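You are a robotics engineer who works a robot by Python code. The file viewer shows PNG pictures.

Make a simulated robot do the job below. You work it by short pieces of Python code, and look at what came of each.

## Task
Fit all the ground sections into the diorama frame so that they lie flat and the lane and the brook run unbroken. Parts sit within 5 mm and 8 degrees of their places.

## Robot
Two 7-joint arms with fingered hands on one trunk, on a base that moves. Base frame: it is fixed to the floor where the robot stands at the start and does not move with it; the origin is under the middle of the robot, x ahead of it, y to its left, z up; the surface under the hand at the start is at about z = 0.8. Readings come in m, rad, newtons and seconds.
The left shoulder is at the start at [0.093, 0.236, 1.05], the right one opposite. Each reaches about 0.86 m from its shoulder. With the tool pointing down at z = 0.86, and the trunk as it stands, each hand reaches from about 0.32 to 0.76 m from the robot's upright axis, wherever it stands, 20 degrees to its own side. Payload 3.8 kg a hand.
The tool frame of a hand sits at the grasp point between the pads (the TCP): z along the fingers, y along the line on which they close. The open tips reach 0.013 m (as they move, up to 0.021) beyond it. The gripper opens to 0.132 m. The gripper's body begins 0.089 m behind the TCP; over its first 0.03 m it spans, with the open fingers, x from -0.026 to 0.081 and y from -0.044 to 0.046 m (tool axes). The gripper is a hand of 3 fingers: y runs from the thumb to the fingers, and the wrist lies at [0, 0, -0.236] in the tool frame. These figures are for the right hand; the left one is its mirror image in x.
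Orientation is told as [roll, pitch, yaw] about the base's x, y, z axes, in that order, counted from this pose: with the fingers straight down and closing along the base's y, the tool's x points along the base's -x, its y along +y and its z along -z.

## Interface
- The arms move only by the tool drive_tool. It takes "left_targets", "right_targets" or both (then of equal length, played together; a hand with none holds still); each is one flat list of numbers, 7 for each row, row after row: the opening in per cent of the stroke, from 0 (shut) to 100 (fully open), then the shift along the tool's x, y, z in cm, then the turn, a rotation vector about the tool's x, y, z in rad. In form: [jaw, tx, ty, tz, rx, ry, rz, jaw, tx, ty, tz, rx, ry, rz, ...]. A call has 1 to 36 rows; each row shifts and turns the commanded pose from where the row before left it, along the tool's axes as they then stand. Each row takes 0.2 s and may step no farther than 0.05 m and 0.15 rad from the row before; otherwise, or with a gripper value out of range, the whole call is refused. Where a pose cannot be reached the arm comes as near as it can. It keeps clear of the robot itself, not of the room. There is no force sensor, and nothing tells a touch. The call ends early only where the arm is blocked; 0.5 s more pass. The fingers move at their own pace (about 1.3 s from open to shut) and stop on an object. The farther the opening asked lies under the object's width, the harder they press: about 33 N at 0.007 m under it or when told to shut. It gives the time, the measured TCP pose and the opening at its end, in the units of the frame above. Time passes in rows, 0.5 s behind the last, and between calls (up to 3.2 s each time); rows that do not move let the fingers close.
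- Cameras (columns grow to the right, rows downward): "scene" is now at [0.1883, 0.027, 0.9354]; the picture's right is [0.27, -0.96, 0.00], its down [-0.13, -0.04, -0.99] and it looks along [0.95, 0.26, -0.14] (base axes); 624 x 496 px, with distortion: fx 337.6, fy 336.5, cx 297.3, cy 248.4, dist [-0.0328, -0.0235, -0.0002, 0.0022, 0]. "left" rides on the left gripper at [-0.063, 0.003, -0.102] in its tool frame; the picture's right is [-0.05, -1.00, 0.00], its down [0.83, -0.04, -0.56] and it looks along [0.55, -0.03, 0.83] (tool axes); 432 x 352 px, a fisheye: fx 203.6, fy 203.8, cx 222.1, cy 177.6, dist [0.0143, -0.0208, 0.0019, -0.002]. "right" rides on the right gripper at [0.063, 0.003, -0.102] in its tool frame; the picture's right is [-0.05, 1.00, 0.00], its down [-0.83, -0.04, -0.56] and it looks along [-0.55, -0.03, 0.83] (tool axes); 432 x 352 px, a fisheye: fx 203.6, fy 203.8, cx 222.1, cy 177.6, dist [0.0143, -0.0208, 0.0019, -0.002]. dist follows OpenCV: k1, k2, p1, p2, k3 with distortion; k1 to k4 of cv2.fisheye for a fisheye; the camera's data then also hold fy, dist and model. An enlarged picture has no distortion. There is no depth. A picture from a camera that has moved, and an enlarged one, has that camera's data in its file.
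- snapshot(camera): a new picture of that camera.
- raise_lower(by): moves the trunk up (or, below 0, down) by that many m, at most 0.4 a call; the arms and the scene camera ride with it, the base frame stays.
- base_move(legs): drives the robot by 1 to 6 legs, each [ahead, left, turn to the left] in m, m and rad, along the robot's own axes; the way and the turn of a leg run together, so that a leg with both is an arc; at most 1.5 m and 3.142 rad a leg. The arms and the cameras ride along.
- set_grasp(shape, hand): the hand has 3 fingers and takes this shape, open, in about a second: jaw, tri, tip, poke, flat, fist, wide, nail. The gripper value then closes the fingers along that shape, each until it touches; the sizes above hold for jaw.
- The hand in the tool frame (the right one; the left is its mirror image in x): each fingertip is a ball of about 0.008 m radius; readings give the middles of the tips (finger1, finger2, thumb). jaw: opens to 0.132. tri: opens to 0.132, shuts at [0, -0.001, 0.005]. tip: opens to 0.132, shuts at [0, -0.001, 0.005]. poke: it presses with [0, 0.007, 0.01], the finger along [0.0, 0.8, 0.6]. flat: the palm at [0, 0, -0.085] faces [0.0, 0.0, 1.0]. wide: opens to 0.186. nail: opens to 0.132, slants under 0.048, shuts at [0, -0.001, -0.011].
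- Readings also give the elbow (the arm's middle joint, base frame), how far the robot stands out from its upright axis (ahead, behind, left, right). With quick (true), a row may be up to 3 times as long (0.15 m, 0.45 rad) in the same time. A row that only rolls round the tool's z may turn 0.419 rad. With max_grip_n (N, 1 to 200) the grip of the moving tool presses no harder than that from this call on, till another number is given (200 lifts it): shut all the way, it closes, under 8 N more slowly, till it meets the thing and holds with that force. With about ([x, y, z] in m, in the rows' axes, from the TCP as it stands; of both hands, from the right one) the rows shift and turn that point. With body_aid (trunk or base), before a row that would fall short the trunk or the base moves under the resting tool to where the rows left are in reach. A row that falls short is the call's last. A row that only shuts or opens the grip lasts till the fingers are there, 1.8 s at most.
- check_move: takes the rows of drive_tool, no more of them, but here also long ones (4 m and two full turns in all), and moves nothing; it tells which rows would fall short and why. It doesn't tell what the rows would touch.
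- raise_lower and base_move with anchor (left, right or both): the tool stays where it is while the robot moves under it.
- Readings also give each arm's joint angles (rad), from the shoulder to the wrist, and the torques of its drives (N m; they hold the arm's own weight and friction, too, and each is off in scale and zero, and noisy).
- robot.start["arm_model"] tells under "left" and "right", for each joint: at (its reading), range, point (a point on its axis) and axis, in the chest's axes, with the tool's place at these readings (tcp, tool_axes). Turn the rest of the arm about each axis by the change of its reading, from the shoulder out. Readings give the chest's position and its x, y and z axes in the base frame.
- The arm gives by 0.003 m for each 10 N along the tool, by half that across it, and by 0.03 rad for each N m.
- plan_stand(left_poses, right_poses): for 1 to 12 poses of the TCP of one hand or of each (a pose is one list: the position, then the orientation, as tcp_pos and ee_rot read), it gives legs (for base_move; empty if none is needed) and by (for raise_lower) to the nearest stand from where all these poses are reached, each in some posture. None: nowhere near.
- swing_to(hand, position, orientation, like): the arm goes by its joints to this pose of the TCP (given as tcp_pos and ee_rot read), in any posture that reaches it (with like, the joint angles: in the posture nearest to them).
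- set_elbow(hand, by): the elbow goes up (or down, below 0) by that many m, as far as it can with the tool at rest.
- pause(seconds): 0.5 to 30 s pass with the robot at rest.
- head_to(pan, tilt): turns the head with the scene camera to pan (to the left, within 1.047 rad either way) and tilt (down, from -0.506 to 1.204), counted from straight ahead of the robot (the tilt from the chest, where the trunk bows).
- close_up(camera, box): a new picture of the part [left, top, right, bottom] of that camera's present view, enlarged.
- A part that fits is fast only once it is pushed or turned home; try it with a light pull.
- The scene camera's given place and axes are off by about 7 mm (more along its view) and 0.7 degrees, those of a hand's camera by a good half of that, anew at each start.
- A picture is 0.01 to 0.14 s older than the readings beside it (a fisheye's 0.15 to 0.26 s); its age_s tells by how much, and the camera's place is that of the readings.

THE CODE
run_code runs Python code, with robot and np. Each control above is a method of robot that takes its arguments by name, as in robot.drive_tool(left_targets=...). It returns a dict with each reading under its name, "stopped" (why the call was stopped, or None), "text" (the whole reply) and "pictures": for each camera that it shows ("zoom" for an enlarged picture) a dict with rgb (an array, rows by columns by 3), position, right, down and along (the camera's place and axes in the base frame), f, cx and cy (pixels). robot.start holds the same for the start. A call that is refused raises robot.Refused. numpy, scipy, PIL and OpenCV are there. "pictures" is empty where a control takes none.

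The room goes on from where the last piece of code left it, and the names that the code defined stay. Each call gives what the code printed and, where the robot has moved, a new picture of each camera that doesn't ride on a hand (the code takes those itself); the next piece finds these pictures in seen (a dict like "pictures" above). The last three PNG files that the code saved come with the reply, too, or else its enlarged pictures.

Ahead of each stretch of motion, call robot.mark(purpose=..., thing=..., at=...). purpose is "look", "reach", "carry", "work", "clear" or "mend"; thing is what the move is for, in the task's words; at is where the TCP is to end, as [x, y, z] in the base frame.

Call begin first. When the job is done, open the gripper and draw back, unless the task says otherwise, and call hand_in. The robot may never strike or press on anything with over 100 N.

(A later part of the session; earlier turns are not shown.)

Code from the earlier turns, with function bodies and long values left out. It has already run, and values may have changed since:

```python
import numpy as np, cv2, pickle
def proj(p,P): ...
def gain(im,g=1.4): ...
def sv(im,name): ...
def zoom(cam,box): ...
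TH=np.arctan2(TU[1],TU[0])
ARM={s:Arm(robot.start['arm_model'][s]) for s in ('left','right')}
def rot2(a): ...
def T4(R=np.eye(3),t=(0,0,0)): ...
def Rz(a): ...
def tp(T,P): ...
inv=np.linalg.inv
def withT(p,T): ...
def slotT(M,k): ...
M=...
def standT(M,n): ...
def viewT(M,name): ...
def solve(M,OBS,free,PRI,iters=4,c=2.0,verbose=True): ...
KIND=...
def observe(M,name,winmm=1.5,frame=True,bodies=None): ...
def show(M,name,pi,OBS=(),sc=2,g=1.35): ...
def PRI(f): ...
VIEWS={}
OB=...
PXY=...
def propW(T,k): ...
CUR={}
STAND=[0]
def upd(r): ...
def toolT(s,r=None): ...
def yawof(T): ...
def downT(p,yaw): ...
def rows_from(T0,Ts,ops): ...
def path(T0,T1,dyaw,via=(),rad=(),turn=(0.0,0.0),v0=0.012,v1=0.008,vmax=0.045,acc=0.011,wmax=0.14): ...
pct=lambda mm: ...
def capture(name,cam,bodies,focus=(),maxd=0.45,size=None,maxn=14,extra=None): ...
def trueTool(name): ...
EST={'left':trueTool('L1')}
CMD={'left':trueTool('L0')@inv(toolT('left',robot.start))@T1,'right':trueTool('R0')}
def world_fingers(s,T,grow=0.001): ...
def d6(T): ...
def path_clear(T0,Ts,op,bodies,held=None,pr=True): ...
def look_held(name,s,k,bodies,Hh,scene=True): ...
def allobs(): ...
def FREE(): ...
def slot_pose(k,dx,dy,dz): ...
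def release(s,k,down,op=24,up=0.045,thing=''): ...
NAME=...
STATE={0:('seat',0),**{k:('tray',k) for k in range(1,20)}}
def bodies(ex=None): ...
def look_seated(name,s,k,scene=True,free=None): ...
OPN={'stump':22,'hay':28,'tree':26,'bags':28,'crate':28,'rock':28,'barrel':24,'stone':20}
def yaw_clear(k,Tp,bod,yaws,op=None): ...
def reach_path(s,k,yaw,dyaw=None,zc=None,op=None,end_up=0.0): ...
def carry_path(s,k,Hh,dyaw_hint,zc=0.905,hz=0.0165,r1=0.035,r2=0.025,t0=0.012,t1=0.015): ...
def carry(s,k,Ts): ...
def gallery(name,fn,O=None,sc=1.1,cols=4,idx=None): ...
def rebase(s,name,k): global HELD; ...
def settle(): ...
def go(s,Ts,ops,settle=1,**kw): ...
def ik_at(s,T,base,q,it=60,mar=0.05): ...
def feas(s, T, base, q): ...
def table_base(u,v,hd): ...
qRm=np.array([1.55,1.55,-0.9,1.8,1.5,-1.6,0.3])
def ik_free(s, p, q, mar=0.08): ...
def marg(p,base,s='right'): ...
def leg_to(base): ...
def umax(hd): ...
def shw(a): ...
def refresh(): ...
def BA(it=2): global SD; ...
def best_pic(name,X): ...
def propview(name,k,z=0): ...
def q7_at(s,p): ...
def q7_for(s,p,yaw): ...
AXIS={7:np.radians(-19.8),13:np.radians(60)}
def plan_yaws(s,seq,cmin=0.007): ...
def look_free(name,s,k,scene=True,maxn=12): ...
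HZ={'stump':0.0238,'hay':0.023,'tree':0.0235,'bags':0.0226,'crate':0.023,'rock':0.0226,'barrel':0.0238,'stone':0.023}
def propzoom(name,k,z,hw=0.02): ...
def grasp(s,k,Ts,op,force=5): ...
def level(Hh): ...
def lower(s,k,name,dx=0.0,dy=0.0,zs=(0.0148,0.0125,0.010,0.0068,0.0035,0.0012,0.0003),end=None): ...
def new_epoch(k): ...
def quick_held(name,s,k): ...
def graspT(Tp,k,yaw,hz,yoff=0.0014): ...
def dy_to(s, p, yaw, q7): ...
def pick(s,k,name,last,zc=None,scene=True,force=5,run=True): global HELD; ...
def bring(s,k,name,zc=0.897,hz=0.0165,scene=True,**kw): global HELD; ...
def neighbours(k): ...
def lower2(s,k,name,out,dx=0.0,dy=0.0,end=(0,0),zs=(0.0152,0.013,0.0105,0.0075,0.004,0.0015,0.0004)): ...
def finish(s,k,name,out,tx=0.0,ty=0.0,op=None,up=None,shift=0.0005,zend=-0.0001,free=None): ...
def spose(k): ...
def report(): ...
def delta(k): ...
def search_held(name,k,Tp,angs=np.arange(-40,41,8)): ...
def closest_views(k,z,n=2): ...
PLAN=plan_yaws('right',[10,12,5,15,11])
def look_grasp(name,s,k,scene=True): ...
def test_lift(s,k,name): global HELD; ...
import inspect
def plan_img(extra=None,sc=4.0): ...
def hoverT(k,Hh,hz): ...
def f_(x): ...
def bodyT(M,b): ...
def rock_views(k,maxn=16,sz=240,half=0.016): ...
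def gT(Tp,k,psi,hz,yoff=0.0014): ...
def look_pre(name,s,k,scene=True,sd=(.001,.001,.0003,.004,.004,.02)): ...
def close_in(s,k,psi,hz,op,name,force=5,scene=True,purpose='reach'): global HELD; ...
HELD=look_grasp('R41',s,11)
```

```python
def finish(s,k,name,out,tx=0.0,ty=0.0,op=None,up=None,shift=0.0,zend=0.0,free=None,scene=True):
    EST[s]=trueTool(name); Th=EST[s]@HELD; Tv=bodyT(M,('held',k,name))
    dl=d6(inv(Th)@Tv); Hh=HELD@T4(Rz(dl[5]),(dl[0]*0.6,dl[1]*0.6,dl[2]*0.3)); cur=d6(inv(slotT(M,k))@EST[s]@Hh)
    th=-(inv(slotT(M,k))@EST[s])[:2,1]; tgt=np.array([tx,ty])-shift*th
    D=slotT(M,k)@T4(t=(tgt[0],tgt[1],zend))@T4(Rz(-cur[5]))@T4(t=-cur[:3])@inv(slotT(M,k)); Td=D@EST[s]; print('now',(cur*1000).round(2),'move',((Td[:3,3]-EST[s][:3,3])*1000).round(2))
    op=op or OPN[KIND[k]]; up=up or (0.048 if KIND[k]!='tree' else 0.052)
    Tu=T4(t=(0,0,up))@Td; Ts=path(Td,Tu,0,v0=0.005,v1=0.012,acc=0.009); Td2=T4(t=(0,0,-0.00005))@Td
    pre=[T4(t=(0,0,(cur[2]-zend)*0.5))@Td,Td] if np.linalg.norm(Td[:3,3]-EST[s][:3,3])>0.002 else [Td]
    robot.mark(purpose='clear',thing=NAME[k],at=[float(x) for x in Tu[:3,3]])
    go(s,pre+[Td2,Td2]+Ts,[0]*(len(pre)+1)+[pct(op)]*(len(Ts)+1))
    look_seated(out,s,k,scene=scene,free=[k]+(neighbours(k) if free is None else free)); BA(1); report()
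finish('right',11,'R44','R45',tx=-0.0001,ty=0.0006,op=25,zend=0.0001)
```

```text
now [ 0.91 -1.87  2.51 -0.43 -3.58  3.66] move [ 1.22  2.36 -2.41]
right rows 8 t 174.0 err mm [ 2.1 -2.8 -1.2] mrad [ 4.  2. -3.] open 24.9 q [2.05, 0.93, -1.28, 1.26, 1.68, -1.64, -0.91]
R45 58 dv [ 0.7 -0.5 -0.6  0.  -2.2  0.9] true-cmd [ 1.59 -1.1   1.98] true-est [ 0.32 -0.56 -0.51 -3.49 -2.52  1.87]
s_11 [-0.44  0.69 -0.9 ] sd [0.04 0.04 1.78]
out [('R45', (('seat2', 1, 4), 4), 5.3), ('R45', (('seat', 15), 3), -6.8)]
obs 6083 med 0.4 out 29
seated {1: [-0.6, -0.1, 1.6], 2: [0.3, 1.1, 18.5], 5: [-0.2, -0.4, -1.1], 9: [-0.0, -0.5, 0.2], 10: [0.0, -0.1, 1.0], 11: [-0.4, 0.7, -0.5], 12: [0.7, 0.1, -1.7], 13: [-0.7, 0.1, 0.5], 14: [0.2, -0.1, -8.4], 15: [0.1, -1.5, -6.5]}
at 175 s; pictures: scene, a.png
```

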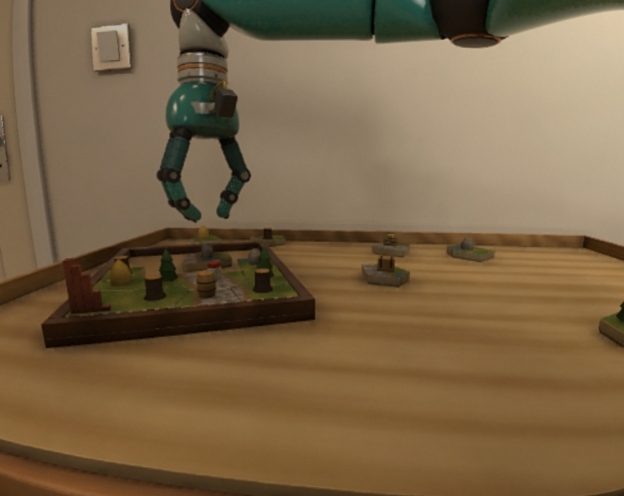

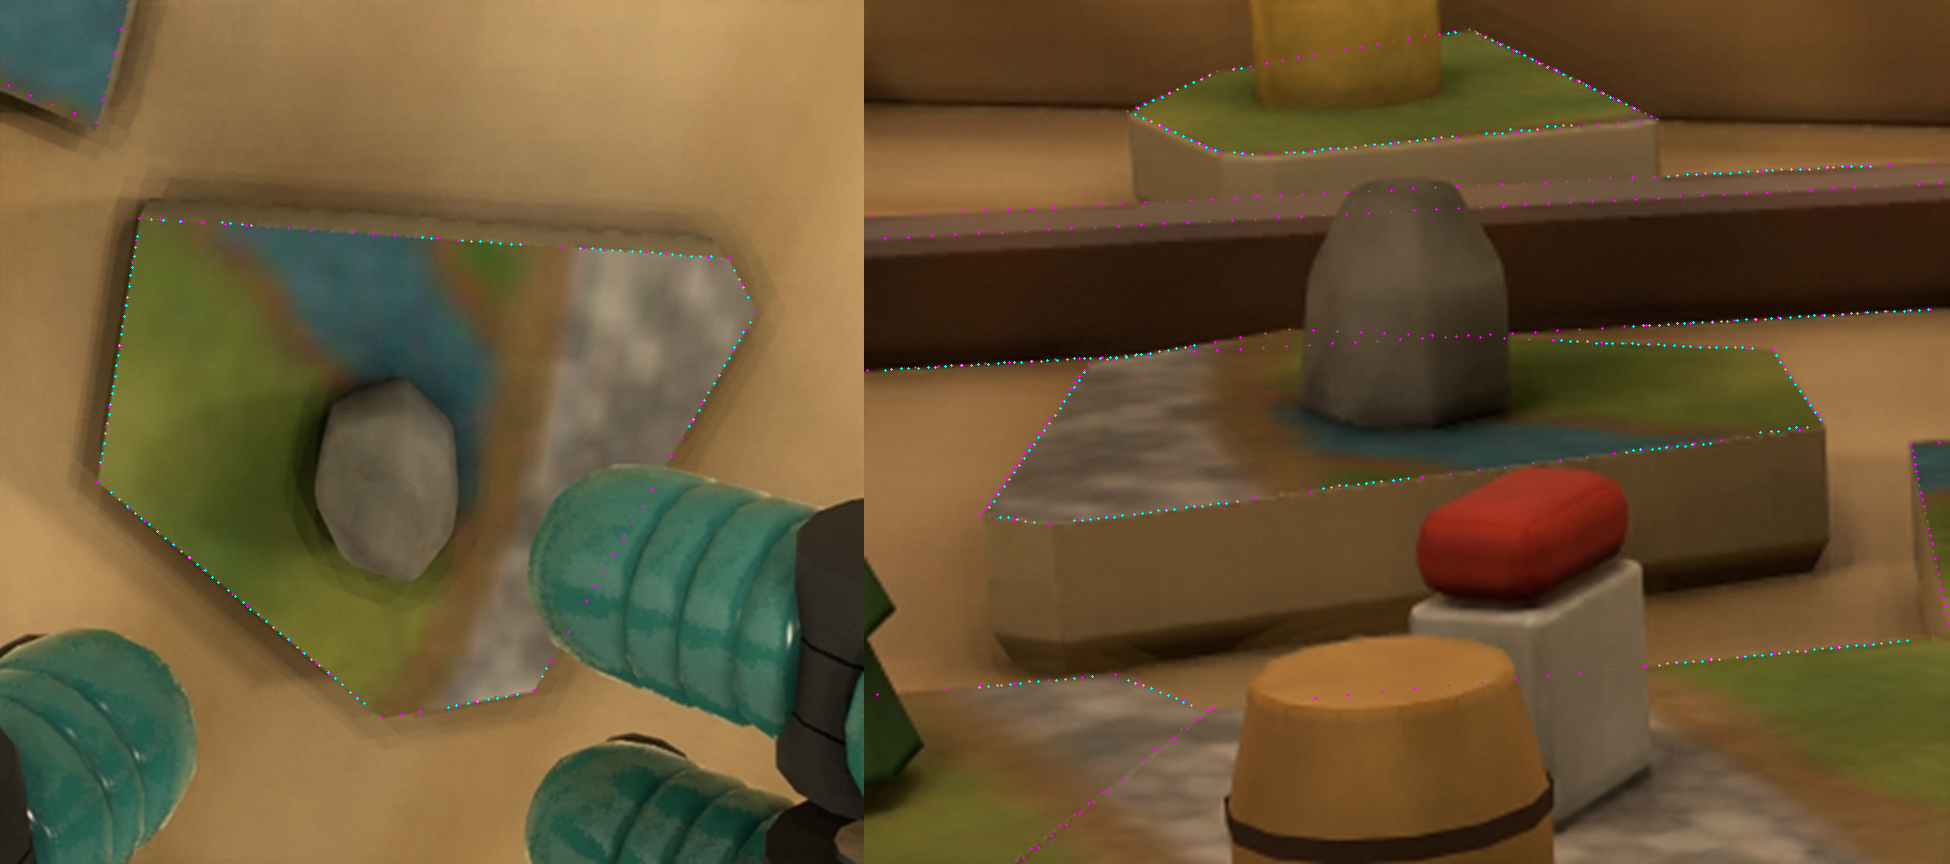

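```python
print({k:v for k,v in CUR.items() if 'elbow' in k or 'stand' in k or 'robot' in k or 'tcp' in k or 'chest' in k or 'head' in k})
ns=[n for n in VIEWS if 'base' in VIEWS[n] and n in('R0','R1','R2','R3','R22','R30','R35','S0','S1','S2','S3')]; print(ns)
ims=[cv2.putText(gain(cv2.resize(VIEWS[n]['base']['rgb'],(624,496)),1.3),n,(5,25),0,0.8,(255,0,0),2) for n in ns]
while len(ims)%3: ims.append(np.zeros_like(ims[0]))
sv(np.vstack([np.hstack(ims[i:i+3]) for i in range(0,len(ims),3)]),'a.png')
```

```text
{'left_tcp_pos': [0.0824, 0.6138, 0.9679], 'left_elbow': [-0.1538, 0.4619, 1.1057], 'right_tcp_pos': [0.629, 0.3755, 0.8909], 'right_elbow': [0.6518, 0.0775, 1.0989], 'robot x, y, heading': [0.1362, -0.0312, 0.944], 'stands out': [0.672, 0.28, 0.587, 0.422], 'chest position': [0.1616, 0.0037, 1.0543], 'chest axes': [[0.5118, 0.7125, -0.48], [-0.8122, 0.5834, 0.0], [0.28, 0.3899, 0.8773]], 'head pan, tilt': [-0.499, 0.222]}
['S1', 'S2', 'R1', 'S3', 'R2', 'R3', 'R22', 'R30', 'R35']
at 175 s; pictures: a.png
```

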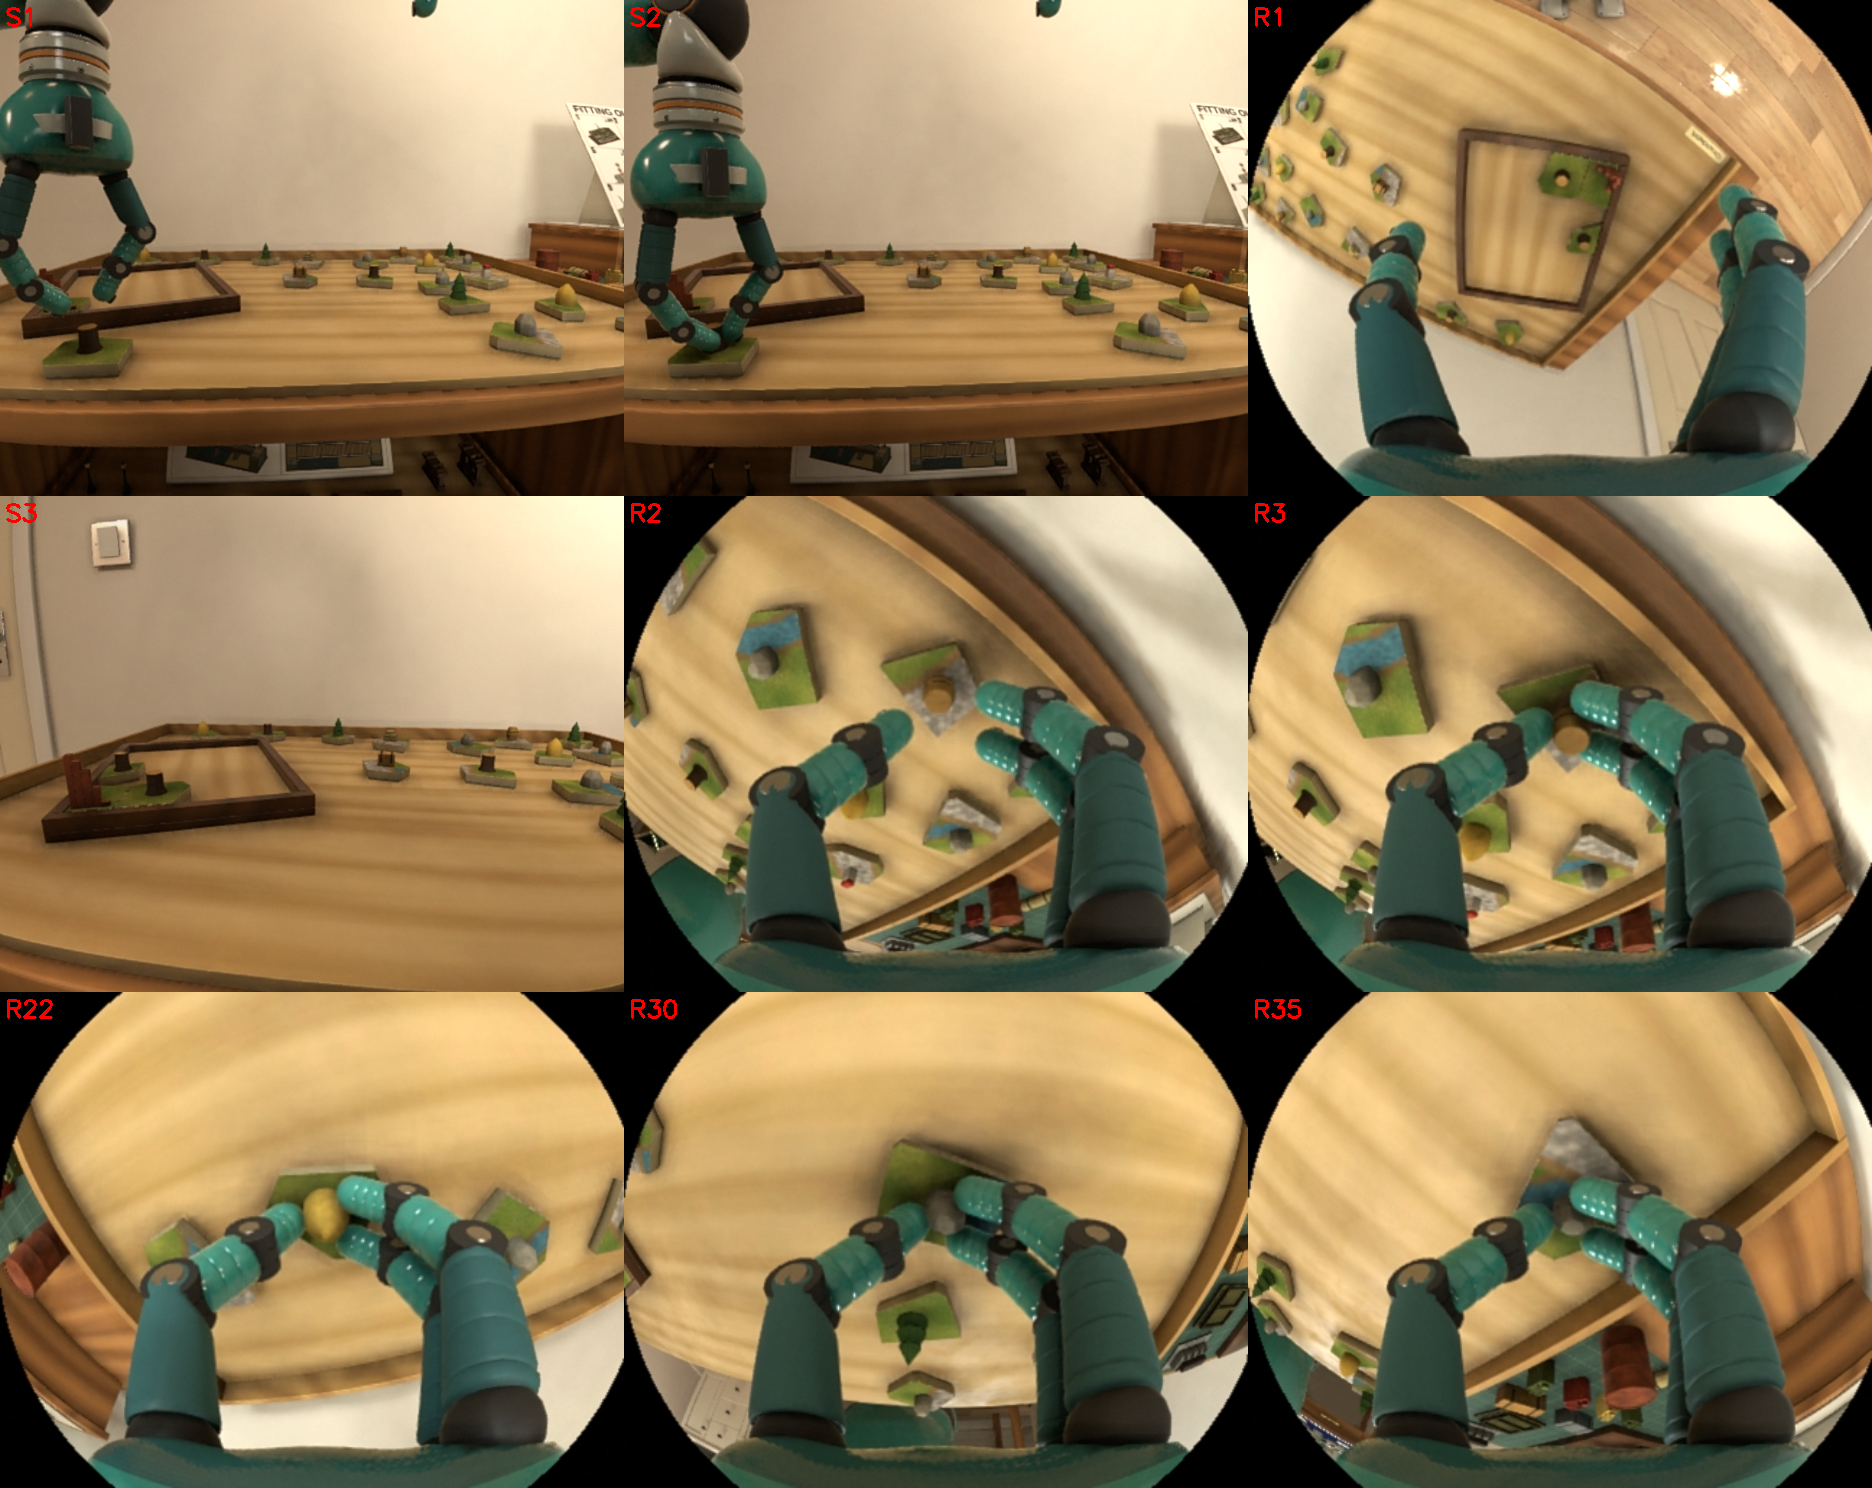

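```python
s='right'; EST[s]=trueTool('R45'); T0=EST[s]; x,y,hd=CUR['robot x, y, heading']
for loc in ((0.38,-0.36),(0.40,-0.38),(0.36,-0.42)):
    p=np.r_[np.array([x,y])+rot2(hd)@loc,0.96]; T1=downT(p,yawof(T0)-0.6)
    Ts=path(T0,T1,-0.6,via=[[*(T0[:2,3]+(p[:2]-T0[:2,3])*0.2),0.95]],rad=[(0.06,0.08)],v0=0.012,v1=0.015)
    print(loc,len(Ts),robot.check_move(right_targets=rows_from(T0,Ts,[pct(25)]*len(Ts)))['text'][:260])
def margin(s,base,p):
    l=rot2(-base[2])@(np.array(p[:2])-base[:2]); q0=qRm if s=='right' else np.array([1.55,1.55,-0.9,1.8,-1.5,1.6,-0.8]); out=[]
    for sg in (1,-1):
        sh=np.array([0.093,0.236*(1 if s=='left' else -1)]); e=(l-sh)/np.linalg.norm(l-sh); m=-1
        for d in np.arange(0,0.061,0.005):
            q,n=ik_free(s,(*(l+sg*e*d),p[2]),q0,mar=0.03)
            if n>1e-3: break
            m=d*1000
        out.append(m)
    return out
for v_,h_ in ((-0.05,-35),(-0.06,-33),(-0.07,-35),(-0.04,-35),(-0.06,-38)):
    b=table_base(0.118,v_,h_); print(v_,h_,{k:[margin('left',b,propW(bodyT(M,STATE[k]),k)+[0,0,dz]) for dz in (0.021,0.085)] for k in (3,4,8,16,18,19)})
```

```text
(0.38, -0.36) 10 every row is in reach
right fingertips at the last pose, as now bent (base frame): [[0.631, 0.079, 0.954], [0.653, 0.089, 0.955], [0.662, 0.046, 0.956]]
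(0.4, -0.38) 10 every row is in reach
right fingertips at the last pose, as now bent (base frame): [[0.659, 0.083, 0.954], [0.681, 0.093, 0.955], [0.689, 0.05, 0.956]]
(0.36, -0.42) 11 every row is in reach
right fingertips at the last pose, as now bent (base frame): [[0.668, 0.027, 0.954], [0.689, 0.037, 0.954], [0.698, -0.005, 0.955]]
-0.05 -35 {3: [[np.float64(45.0), np.float64(60.0)], [np.float64(40.0), np.float64(60.0)]], 4: [[np.float64(55.0), np.float64(60.0)], [np.float64(50.0), np.float64(60.0)]], 8: [[np.float64(25.0), np.float64(60.0)], [np.float64(20.0), np.float64(60.0)]], 16: [[np.float64(60.0), np.float64(60.0)], [np.float64(60.0), np.float64(60.0)]], 18: [[np.float64(60.0), np.float64(60.0)], [np.float64(60.0), np.float64(60.0)]], 19: [[np.float64(60.0), np.float64(60.0)], [np.float64(60.0), np.float64(60.0)]]}
-0.06 -33 {3: [[np.float64(40.0), np.float64(60.0)], [np.float64(35.0), np.float64(60.0)]], 4: [[np.float64(50.0), np.float64(60.0)], [np.float64(45.0), np.float64(60.0)]], 8: [[np.float64(25.0), np.float64(60.0)], [np.float64(20.0), np.float64(60.0)]], 16: [[np.float64(60.0), np.float64(60.0)], [np.float64(60.0), np.float64(60.0)]], 18: [[np.float64(60.0), np.float64(60.0)], [np.float64(60.0), np.float64(60.0)]], 19: [[np.float64(60.0), np.float64(60.0)], [np.float64(60.0), np.float64(60.0)]]}
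-0.07 -35 {3: [[np.float64(40.0), np.float64(60.0)], [np.float64(35.0), np.float64(60.0)]], 4: [[np.float64(50.0), np.float64(60.0)], [np.float64(45.0), np.float64(60.0)]], 8: [[np.float64(35.0), np.float64(60.0)], [np.float64(30.0), np.float64(60.0)]], 16: [[np.float64(60.0), np.float64(60.0)], [np.float64(60.0), np.float64(60.0)]], 18: [[np.float64(60.0), np.float64(60.0)], [np.float64(60.0), np.float64(60.0)]], 19: [[np.float64(60.0), np.float64(60.0)], [np.float64(60.0), np.float64(60.0)]]}
-0.04 -35 {3: [[np.float64(45.0), np.float64(60.0)], [np.float64(40.0), np.float64(60.0)]], 4: [[np.float64(55.0), np.float64(60.0)], [np.float64(50.0), np.float64(60.0)]], 8: [[np.float64(20.0), np.float64(60.0)], [np.float64(15.0), np.float64(60.0)]], 16: [[np.float64(60.0), np.float64(60.0)], [np.float64(60.0), np.float64(60.0)]], 18: [[np.float64(60.0), np.float64(60.0)], [np.float64(60.0), np.float64(60.0)]], 19: [[np.float64(60.0), np.float64(60.0)], [np.float64(60.0), np.float64(60.0)]]}
-0.06 -38 {3: [[np.float64(45.0), np.float64(60.0)], [np.float64(40.0), np.float64(60.0)]], 4: [[np.float64(60.0), np.float64(60.0)], [np.float64(55.0), np.float64(60.0)]], 8: [[np.float64(45.0), np.float64(60.0)], [np.float64(40.0), np.float64(60.0)]], 16: [[np.float64(60.0), np.float64(60.0)], [np.float64(60.0), np.float64(60.0)]], 18: [[np.float64(60.0), np.float64(60.0)], [np.float64(60.0), np.float64(60.0)]], 19: [[np.float64(60.0), np.float64(60.0)], [np.float64(60.0), np.float64(60.0)]]}
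at 175 s; pictures: scene
```

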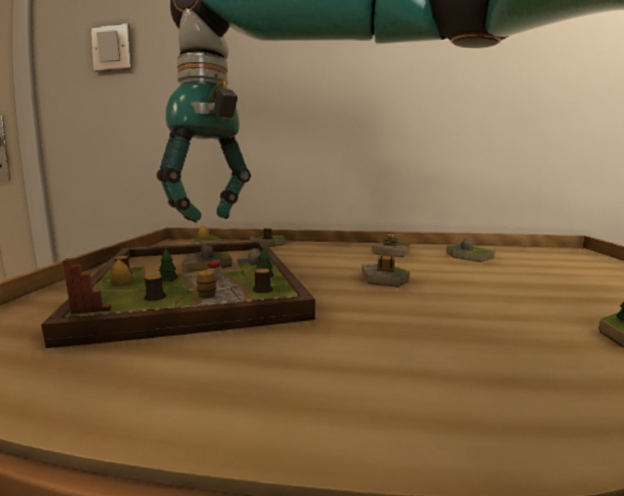

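```python
rem=[19,18,16,7,3,8,6,17,4]
for v_,h_ in ((-0.05,-35),(-0.06,-35),(-0.073,-35),(-0.073,-32),(-0.073,-30),(-0.06,-32)):
    b=table_base(0.118,v_,h_); print(v_,h_,'tray',{k:int(min(min(margin('left',b,propW(bodyT(M,STATE[k]),k)+[0,0,dz])) for dz in (0.021,0.085))) for k in (3,4,8,6)},'slots',{k:int(min(min(margin('left',b,propW(slotT(M,k),k)+[0,0,dz])) for dz in (0.021,0.078))) for k in (19,18,16,7,8)})
```

```text
-0.05 -35 tray {3: 40, 4: 50, 8: 20, 6: 55} slots {19: 60, 18: 60, 16: 55, 7: 60, 8: 60}
-0.06 -35 tray {3: 35, 4: 50, 8: 25, 6: 60} slots {19: 60, 18: 60, 16: 45, 7: 60, 8: 60}
-0.073 -35 tray {3: 35, 4: 45, 8: 35, 6: 60} slots {19: 60, 18: 55, 16: 35, 7: 60, 8: 60}
-0.073 -32 tray {3: 30, 4: 40, 8: 20, 6: 55} slots {19: 60, 18: 60, 16: 60, 7: 60, 8: 60}
-0.073 -30 tray {3: 25, 4: 35, 8: 15, 6: 45} slots {19: 60, 18: 60, 16: 60, 7: 60, 8: 60}
-0.06 -32 tray {3: 30, 4: 40, 8: 15, 6: 50} slots {19: 60, 18: 60, 16: 60, 7: 60, 8: 60}
at 175 s; pictures: none, as the robot has not moved
```

```python
s='right'; T0=EST[s]; p=np.r_[np.array([x,y])+rot2(hd)@(0.37,-0.37),0.96]; T1=downT(p,yawof(T0)-0.6)
Ts=path(T0,T1,-0.6,via=[[*(T0[:2,3]+(p[:2]-T0[:2,3])*0.2),0.95]],rad=[(0.06,0.08)],v0=0.012,v1=0.015)
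robot.mark(purpose='clear',thing=NAME[11],at=[float(a) for a in p]); go(s,Ts,pct(25),settle=0)
print(CUR['right_elbow'],CUR['stands out'],CUR['left_tcp_pos'])
robot.mark(purpose='reach',thing=NAME[19],at=[float(a) for a in propW(bodyT(M,STATE[19]),19)+[0,0,0.0235]])
th=TH+np.radians(-35)-CUR['robot x, y, heading'][2]; r=upd(robot.base_move(legs=[[0.0,0.0,float(th)]])); print(r['stopped'],CUR['robot x, y, heading'])
if not r['stopped']:
    r=upd(robot.head_to(pan=0.66,tilt=0.22)); print(r['stopped'],CUR['left_tcp_pos'],CUR['right_tcp_pos'])
```

```text
right rows 10 t 177.0 err mm [-1.4  1.1  0.4] mrad [-1.  2.  4.] open 24.9 q [1.96, 1.98, -1.13, 2.18, 1.99, -1.68, -0.4]
[0.6517, -0.2424, 1.155] [0.558, 0.28, 0.587, 0.617] [0.0822, 0.6138, 0.9679]
None [0.1359, -0.0366, -0.252]
None [0.7198, 0.2506, 0.9678] [0.4023, -0.4828, 0.961]
at 182 s; pictures: scene
```

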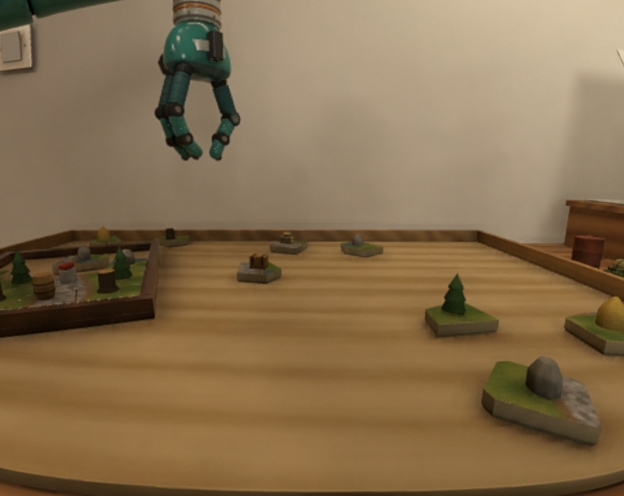

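```python
print(M['st_1']*1000)
STAND[0]=2; M['st_2']=M['st_1'].copy(); s='left'
Tt=standT(M,2)@toolT(s)
capture('L20',s,bodies(),extra=world_fingers(s,Tt),maxd=0.5,maxn=16); capture('SL20','scene',bodies(),maxd=0.9,maxn=14,extra=world_fingers(s,Tt))
for w in (8,5,3,1.5,0.8):
    for n in ('L20','SL20'): OB[n]=observe(M,n,w)
    O=OB['L20']+OB['SL20']; sd=solve(M,O,['st_2','dv_L20','dv_SL20'],PRI,iters=3); print(w,len(OB['L20']),len(OB['SL20']),(M['st_2']*1000).round(1),(M['dv_L20']*1000).round(1),(M['dv_SL20']*1000).round(1))
sv(np.hstack([show(M,'L20',0,O,2),show(M,'SL20',0,O,1.74)[:864] if VIEWS['SL20']['pics'][0]['rgb'].shape[0]*1.74>=864 else cv2.resize(show(M,'SL20',0,O,1.74),(864,864))]),'a.png')
sv(cv2.resize(VIEWS['L20']['base']['rgb'],None,fx=2.5,fy=2.5),'b.png')
```

```text
[-0.11003324  0.19403078  0.95589938 -0.15599821 -0.12854361 -0.05438835]
obs 142 med 0.66 out 6
8 72 70 [ 0.   1.6  1.1  0.3  0.2 -0. ] [-0.1 -0.2 -1.4  0.1 -2.6  0.6] [ 0.8  0.5 -0.4  0.   0.5 -0.2]
obs 145 med 0.68 out 8
5 75 70 [ 0.   1.6  1.1  0.3  0.2 -0. ] [-0.1 -0.3 -1.4 -0.  -2.6  0.6] [ 0.8  0.5 -0.5  0.   0.5 -0.2]
obs 143 med 0.63 out 2
3 73 70 [ 0.1  1.6  1.1  0.3  0.2 -0. ] [-0.1 -0.3 -1.4  0.  -2.7  0.6] [ 0.8  0.5 -0.5  0.   0.5 -0.2]
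obs 143 med 0.65 out 1
1.5 73 70 [ 0.1  1.6  1.1  0.3  0.2 -0. ] [-0.  -0.3 -1.4  0.  -2.8  0.6] [ 0.8  0.5 -0.5  0.   0.5 -0.2]
obs 142 med 0.59 out 0
0.8 72 70 [ 0.1  1.6  1.1  0.3  0.2 -0. ] [-0.  -0.2 -1.4  0.1 -2.8  0.5] [ 0.8  0.5 -0.5  0.   0.5 -0.2]
at 182 s; pictures: a.png, b.png
```

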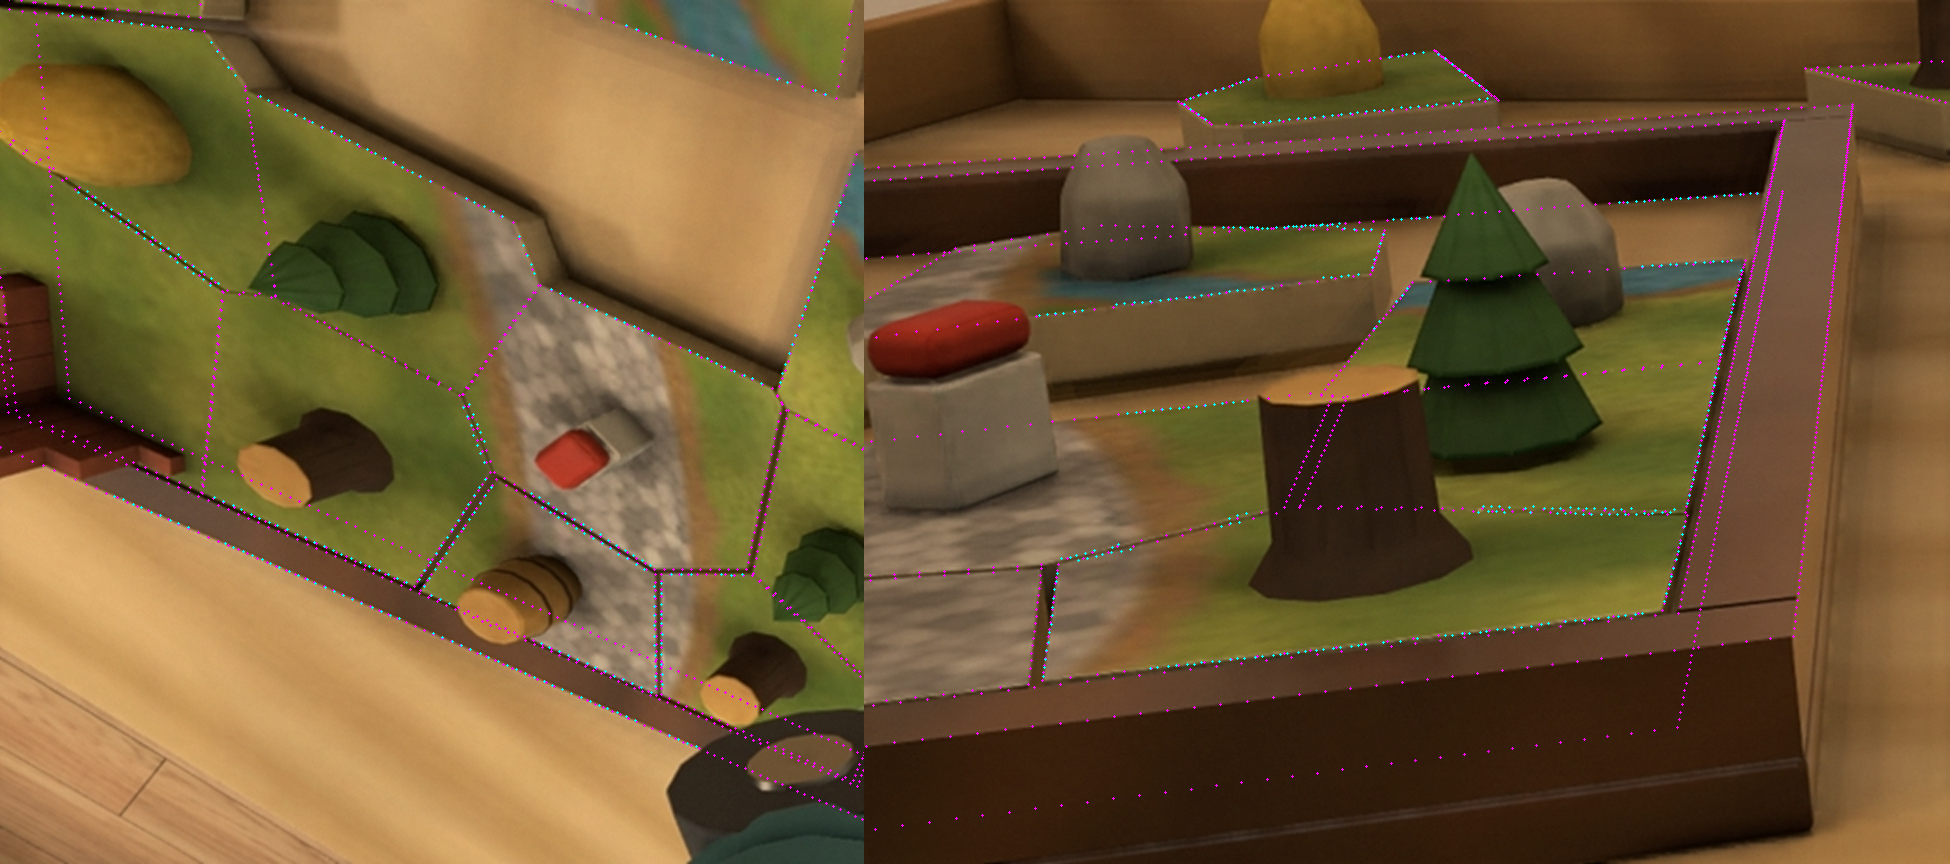

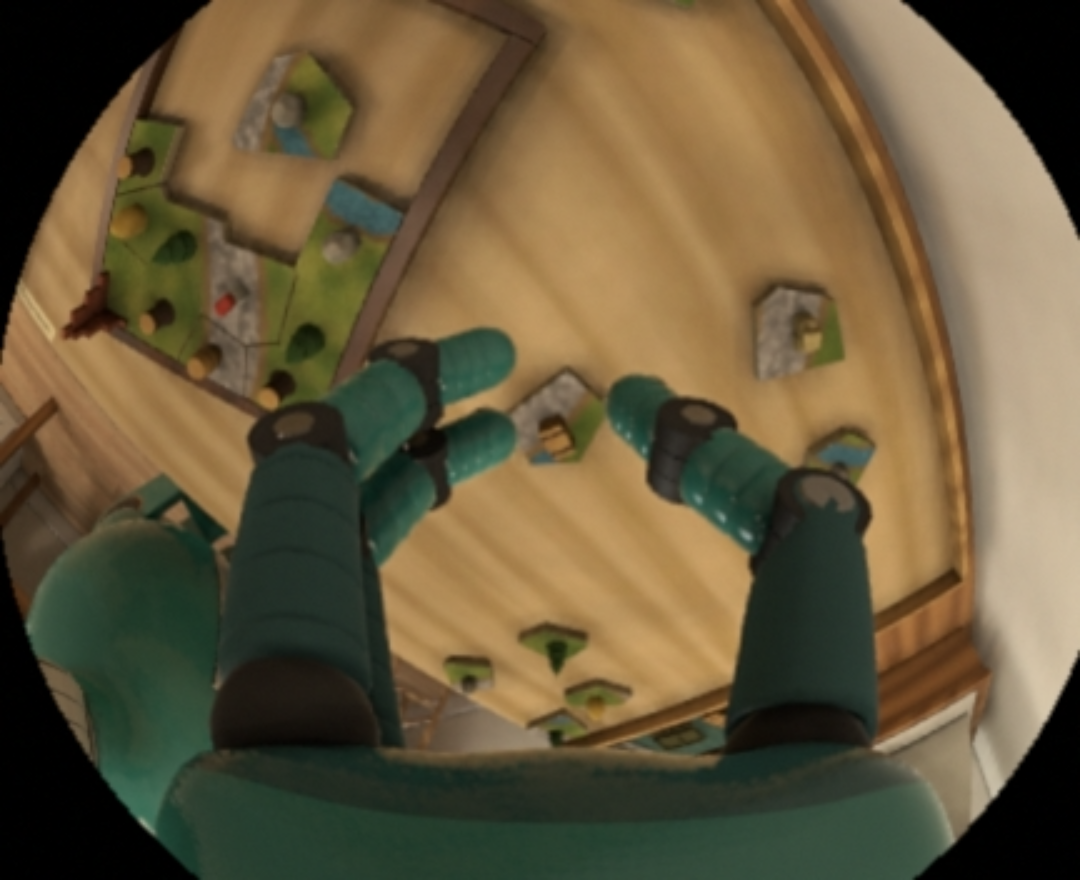

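```python
for n in OB: OB[n]=[o for o in OB[n] if not(n=='R34' and o['key']==(('seat',15),3))]
BA(2); report()
s='left'; Tt=trueTool('L20'); EST[s]=Tt; CMD[s]=Tt.copy(); print(CUR['left_fingertips'],CUR['left_opening'])
bs=robot.snapshot(camera='scene')['pictures']['scene']; z=zoom('scene',[170,125,240,175]); q=withT(z,viewT(M,'SL20')); im=gain(cv2.resize(z['rgb'],None,fx=2,fy=2),1.3)
for tip in CUR['left_fingertips']:
    for dz in (0.018,0.021,0.024):
        u=proj(q,tp(Tt,[tip[0],tip[1]+np.sign(tip[1])*0.002,dz])); cv2.drawMarker(im,tuple(int(a) for a in (u+.5)*2),(255,0,0) if dz==0.021 else (0,0,255),cv2.MARKER_CROSS,14,1)
sv(im,'a.png')
print(AXIS); AXIS[6]=np.radians(84)
```

```text
obs 6224 med 0.4 out 29
seated {1: [-0.6, -0.1, 1.5], 2: [0.3, 1.1, 18.4], 5: [-0.2, -0.4, -1.2], 9: [-0.0, -0.5, 0.2], 10: [0.0, -0.1, 1.2], 11: [-0.4, 0.7, -0.4], 12: [0.7, 0.1, -1.4], 13: [-0.7, 0.1, 0.6], 14: [0.2, -0.1, -8.4], 15: [0.1, -1.5, -6.1]}
[[-0.0116, 0.0186, 0.0052], [0.0121, 0.019, 0.0047], [-0.0008, -0.0203, 0.0041]] 0.0224
{7: np.float64(-0.3455751918948773), 13: np.float64(1.0471975511965976)}
at 182 s; pictures: a.png
```

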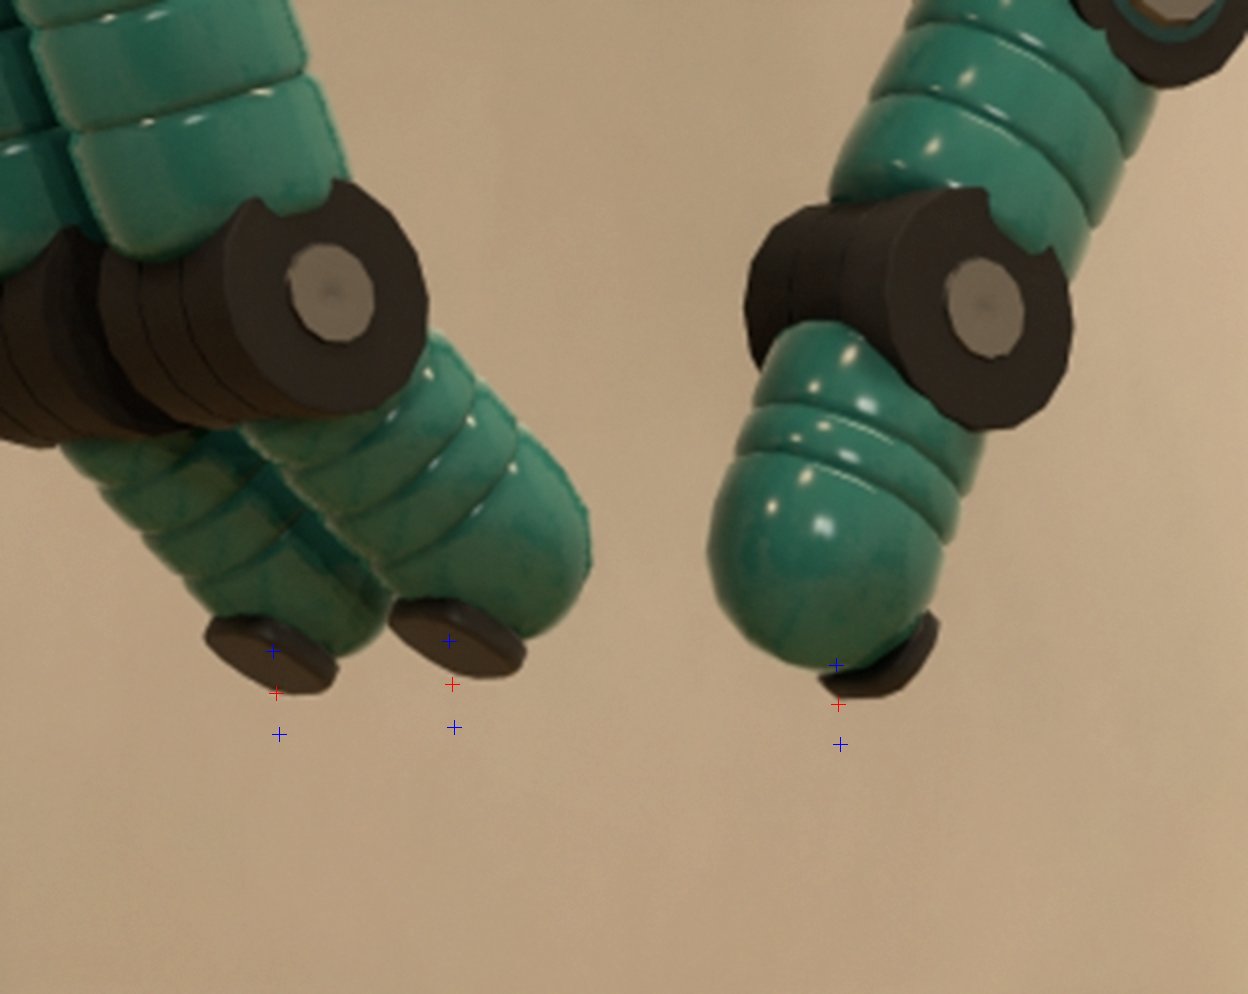

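```python
AXIS[8]=np.radians(102); AXIS[18]=np.radians(122); ATOL={8:17,18:28}
src=inspect.getsource(plan_yaws).replace("np.radians(2.6)","np.radians(ATOL.get(k,2.6))"); exec(src)
HZ['rock']=0.0218
PLAN=plan_yaws('left',[19,18,16,7,3,8,6,17,4]); print(CUR['left_joint angles'],np.degrees(yawof(EST['left'])))
```

```text
19 pick 78 place 15 turn -63 q7 1.56 -0.82 clr 26 13 thumb(frame) -25
18 pick 36 place 95 turn 59 q7 1.06 0.40 clr 87 2 thumb(frame) 55
16 pick 48 place -30 turn -78 q7 0.88 -2.02 clr 80 11 thumb(frame) -70
7 pick -82 place 110 turn 192 q7 -1.96 0.53 clr 50 1 thumb(frame) 70
3 pick 111 place 95 turn -16 q7 0.22 0.57 clr 18 12 thumb(frame) 55
8 pick 72 place -130 turn 158 q7 0.32 2.43 clr 61 13 thumb(frame) -170
6 pick 84 place -145 turn 131 q7 0.47 2.32 clr 45 9 thumb(frame) 175
17 pick 132 place -140 turn 88 q7 2.35 2.57 clr 50 6 thumb(frame) 180
4 pick -173 place -170 turn 3 q7 1.81 2.09 clr 25 5 thumb(frame) 150
[1.595, 1.621, -0.691, 1.625, -1.405, 1.894, 0.363] 69.15973229378054
at 182 s; pictures: none, as the robot has not moved
```

```python
REL={'stump':19,'hay':25,'tree':23,'bags':21,'crate':20,'rock':21}
def table(seq):
    st_=dict(STATE); TH_=np.arange(-180,180,15); print('thumb ',' '.join('%4d'%t for t in TH_))
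    for k in seq:
        bod=[b for j,b in st_.items() if j!=k]; Y=np.radians(TH_+90)+M['frame'][2]
        c=yaw_clear(k,slotT(M,k),bod,Y,op=REL[KIND[k]]); print('%2d %s'%(k,KIND[k][:3]),' '.join('%4.0f'%(a*1000) for a in c)); st_[k]=('seat',k)
table([19,18,7,16,3,8,6,17,4]); table([18,19,7,16,8,6,17,3,4]); table([18,19,16,7,8,6,3,4,17])
```

```text
thumb  -180 -165 -150 -135 -120 -105  -90  -75  -60  -45  -30  -15    0   15   30   45   60   75   90  105  120  135  150  165
19 tre    6    3    4   10    5    2    4    4    2    5   12   12   11   13   13   15   10    8   10    9    9    8    4    3
18 roc    6    2    3    8   13    6    2    1    6   10    2   -2   -1    1   -3    0   -1   -6   -3   -3   -6   -2    3    2
 7 cra    8    5    7   12   18   17   14   15   18   22   17   13   13   15   20   15    9    6    8    8    6    8    5    6
16 tre   -8   -5   -6   -7   -4   -0    3    7   12   14    9    4   -0   -3   -2    1    1    1    4    0    2    2   -2   -6
 3 hay   14   14   16   22   24   19   18   19   23   18   10    6    7    8    6    8   11   10   13   10   11   15   23   18
 8 roc    9   15   19   22   16   10    8   12    8    8   11   16   22   22   16    9    4    5    3    0    2    2   -0    2
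 6 bag   11   11   15    9    6    5    8   13   16   11    5    3    5    4    1   -3   -1   -0   -3   -0    6   12   11   13
17 hay    7   13   16   12    9    8   11   16   10    6    2    3    4    2    4    1    2    2    0    2    0    4    1    1
 4 stu   -2   -4   -3    0    4    8    6    5    1   -2   -5   -8   -9   -3   -8   -8   -6   -3   -1    1   -3    0    5    1
thumb  -180 -165 -150 -135 -120 -105  -90  -75  -60  -45  -30  -15    0   15   30   45   60   75   90  105  120  135  150  165
18 roc    6    5    8   14   13    6    2    1    6   10    2   -2   -1    1   -3    0   -1   -6   -3   -3   -6   -2    6   10
19 tre    6    3    4   10    5    2    4    4    2    5    5    4    8    4    5   10   10    8   10    9    9    8    4    3
 7 cra    8    5    7   12   18   17   14   15   18   22   17   13   13   15   20   15    9    6    8    8    6    8    5    6
16 tre   -8   -5   -6   -7   -4   -0    3    7   12   14    9    4   -0   -3   -2    1    1    1    4    0    2    2   -2   -6
 8 roc    9   15   19   22   16   10    8   12    8    8   11   16   22   22   16    9    4    5    3    0    2    2   -0    2
 6 bag   11   11   15    9    6    5    8   13   16   11    5    3    5    4    1   -3   -1   -0   -3   -0    6   12   11   13
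17 hay   10   13   16   12    9    8   11   16   13    6    2    3    4    2    4    1    2    2    0    4   10   14   14   11
 3 hay   14   14   16   22   19   15    9    2    0    4    1    1    7    8    6    8   11   10   13   10   10    8    9   14
 4 stu   -2   -4   -3    0    4    8    6    5    1   -2   -5   -8   -9   -3   -8   -8   -6   -3   -1    1   -3    0    5    1
thumb  -180 -165 -150 -135 -120 -105  -90  -75  -60  -45  -30  -15    0   15   30   45   60   75   90  105  120  135  150  165
18 roc    6    5    8   14   13    6    2    1    6   10    2   -2   -1    1   -3    0   -1   -6   -3   -3   -6   -2    6   10
19 tre    6    3    4   10    5    2    4    4    2    5    5    4    8    4    5   10   10    8   10    9    9    8    4    3
16 tre   15   22   25   19   13    9    8   11   16   17   18   22   22   18   13    6    1    1    4    0    2    9   10   10
 7 cra    2   -3   -2    4   10   15   14   14    9    6    2   -6  -10   -5   -7  -10   -3    3    7    8    6    8    5    6
 8 roc    9   15   19   22   16   10    8   12    8    8   11   16   22   22   16    9    4    5    3    0    2    2   -0    2
 6 bag   11   11   15    9    6    5    8   13   16   11    5    3    5    4    1   -3   -1   -0   -3   -0    6   12   11   13
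 3 hay   14   14   16   22   24   19   18   19   23   18   10    6    7    8    6    8   11   10   13   10   11   15   23   18
 4 stu   14   18   22   19   14    9    6    6    8   13   18   22   19   15   11    8    1   -2   -1    1   -3    0    6   11
17 hay   -8   -3   -7   -9   -6   -2    3    8   10    6    2    1   -4   -7   -5   -0    2    2    0    2    0   -1   -5   -9
at 182 s; pictures: none, as the robot has not moved
```

```python
print(ARM['left'].lim)
src=src.replace("cq=yaw_clear(k,Tq,bod,Y)","cq=yaw_clear(k,Tq,bod,Y,op=REL[KIND[k]])").replace("-2.55,0,None)","-QL,0,None)"); QL=2.7; exec(src)
for seq in ([19,18,7,16,3,8,6,17,4],[19,18,7,16,8,6,17,3,4],[18,19,7,16,8,6,17,3,4],[19,18,7,16,3,17,4,6,8],[19,18,7,16,3,17,4,8,6]):
    print(seq); P_=plan_yaws('left',seq); ks=list(P_); print('total turn',round(sum(abs(P_[k]['dy']) for k in ks)+sum(abs(P_[a]['qb']-P_[b]['qa']) for a,b in zip(ks[:-1],ks[1:])),1))
```

```text
[[-1.15192  2.96706]
 [-0.40143  2.56563]
 [-2.56563  2.56563]
 [ 0.03491  2.51327]
 [-2.86234  2.86234]
 [-2.00713  2.00713]
 [-3.00197  3.00197]]
[19, 18, 7, 16, 3, 8, 6, 17, 4]
19 pick 18 place -45 turn -63 q7 0.52 -1.87 clr 15 5 thumb(frame) -85
18 pick -139 place -80 turn 59 q7 -2.00 -2.66 clr 72 13 thumb(frame) -120
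7 pick -82 place 110 turn 192 q7 -1.96 0.53 clr 50 7 thumb(frame) 70
16 pick 43 place -35 turn -78 q7 0.79 -2.10 clr 76 7 thumb(frame) -75
3 pick -29 place -45 turn -16 q7 -2.22 -1.88 clr 12 18 thumb(frame) -85
8 pick -93 place 65 turn 158 q7 -2.56 -0.45 clr 51 19 thumb(frame) 25
6 pick 84 place -145 turn 131 q7 0.47 2.32 clr 45 11 thumb(frame) 175
17 pick 137 place -135 turn 88 q7 2.44 2.65 clr 50 9 thumb(frame) -175
4 pick -173 place -170 turn 3 q7 1.81 2.09 clr 25 5 thumb(frame) 150
total turn 17.5
[19, 18, 7, 16, 8, 6, 17, 3, 4]
19 pick 18 place -45 turn -63 q7 0.52 -1.87 clr 15 5 thumb(frame) -85
18 pick -139 place -80 turn 59 q7 -2.00 -2.66 clr 72 13 thumb(frame) -120
7 pick -82 place 110 turn 192 q7 -1.96 0.53 clr 50 7 thumb(frame) 70
16 pick 43 place -35 turn -78 q7 0.79 -2.10 clr 76 7 thumb(frame) -75
8 pick -93 place 65 turn 158 q7 -2.56 -0.45 clr 51 19 thumb(frame) 25
6 pick 84 place -145 turn 131 q7 0.47 2.32 clr 45 11 thumb(frame) 175
17 pick 107 place -165 turn 88 q7 1.91 2.13 clr 50 13 thumb(frame) 155
3 pick -144 place -160 turn -16 q7 2.06 2.40 clr 22 12 thumb(frame) 160
4 pick -173 place -170 turn 3 q7 1.81 2.09 clr 25 5 thumb(frame) 150
total turn 17.3
[18, 19, 7, 16, 8, 6, 17, 3, 4]
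18 pick -9 place 50 turn 59 q7 0.27 -0.39 clr 68 3 thumb(frame) 10
19 pick -27 place -90 turn -63 q7 -0.27 -2.65 clr 21 9 thumb(frame) -130
7 pick -82 place 110 turn 192 q7 -1.96 0.53 clr 50 7 thumb(frame) 70
16 pick 43 place -35 turn -78 q7 0.79 -2.10 clr 76 7 thumb(frame) -75
8 pick -93 place 65 turn 158 q7 -2.56 -0.45 clr 51 19 thumb(frame) 25
6 pick 84 place -145 turn 131 q7 0.47 2.32 clr 45 11 thumb(frame) 175
17 pick 107 place -165 turn 88 q7 1.91 2.13 clr 50 13 thumb(frame) 155
3 pick -144 place -160 turn -16 q7 2.06 2.40 clr 22 12 thumb(frame) 160
4 pick -173 place -170 turn 3 q7 1.81 2.09 clr 25 5 thumb(frame) 150
total turn 17.3
[19, 18, 7, 16, 3, 17, 4, 6, 8]
19 pick 18 place -45 turn -63 q7 0.52 -1.87 clr 15 5 thumb(frame) -85
18 pick -139 place -80 turn 59 q7 -2.00 -2.66 clr 72 13 thumb(frame) -120
7 pick -82 place 110 turn 192 q7 -1.96 0.53 clr 50 7 thumb(frame) 70
16 pick 43 place -35 turn -78 q7 0.79 -2.10 clr 76 7 thumb(frame) -75
3 pick -29 place -45 turn -16 q7 -2.22 -1.88 clr 12 18 thumb(frame) -85
17 pick -133 place -45 turn 88 q7 -2.27 -2.06 clr 43 13 thumb(frame) -85
4 pick -68 place -65 turn 3 q7 -2.64 -2.36 clr 7 8 thumb(frame) -105
6 pick -96 place 35 turn 131 q7 -2.67 -0.82 clr 36 11 thumb(frame) -5
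8 pick -93 place 65 turn 158 q7 -2.56 -0.45 clr 50 11 thumb(frame) 25
total turn 18.0
[19, 18, 7, 16, 3, 17, 4, 8, 6]
19 pick 18 place -45 turn -63 q7 0.52 -1.87 clr 15 5 thumb(frame) -85
18 pick -139 place -80 turn 59 q7 -2.00 -2.66 clr 72 13 thumb(frame) -120
7 pick -82 place 110 turn 192 q7 -1.96 0.53 clr 50 7 thumb(frame) 70
16 pick 43 place -35 turn -78 q7 0.79 -2.10 clr 76 7 thumb(frame) -75
3 pick -29 place -45 turn -16 q7 -2.22 -1.88 clr 12 18 thumb(frame) -85
17 pick -133 place -45 turn 88 q7 -2.27 -2.06 clr 43 13 thumb(frame) -85
4 pick -68 place -65 turn 3 q7 -2.64 -2.36 clr 7 8 thumb(frame) -105
8 pick -93 place 65 turn 158 q7 -2.56 -0.45 clr 51 19 thumb(frame) 25
6 pick 84 place -145 turn 131 q7 0.47 2.32 clr 45 8 thumb(frame) 175
total turn 17.1
at 182 s; pictures: none, as the robot has not moved
```

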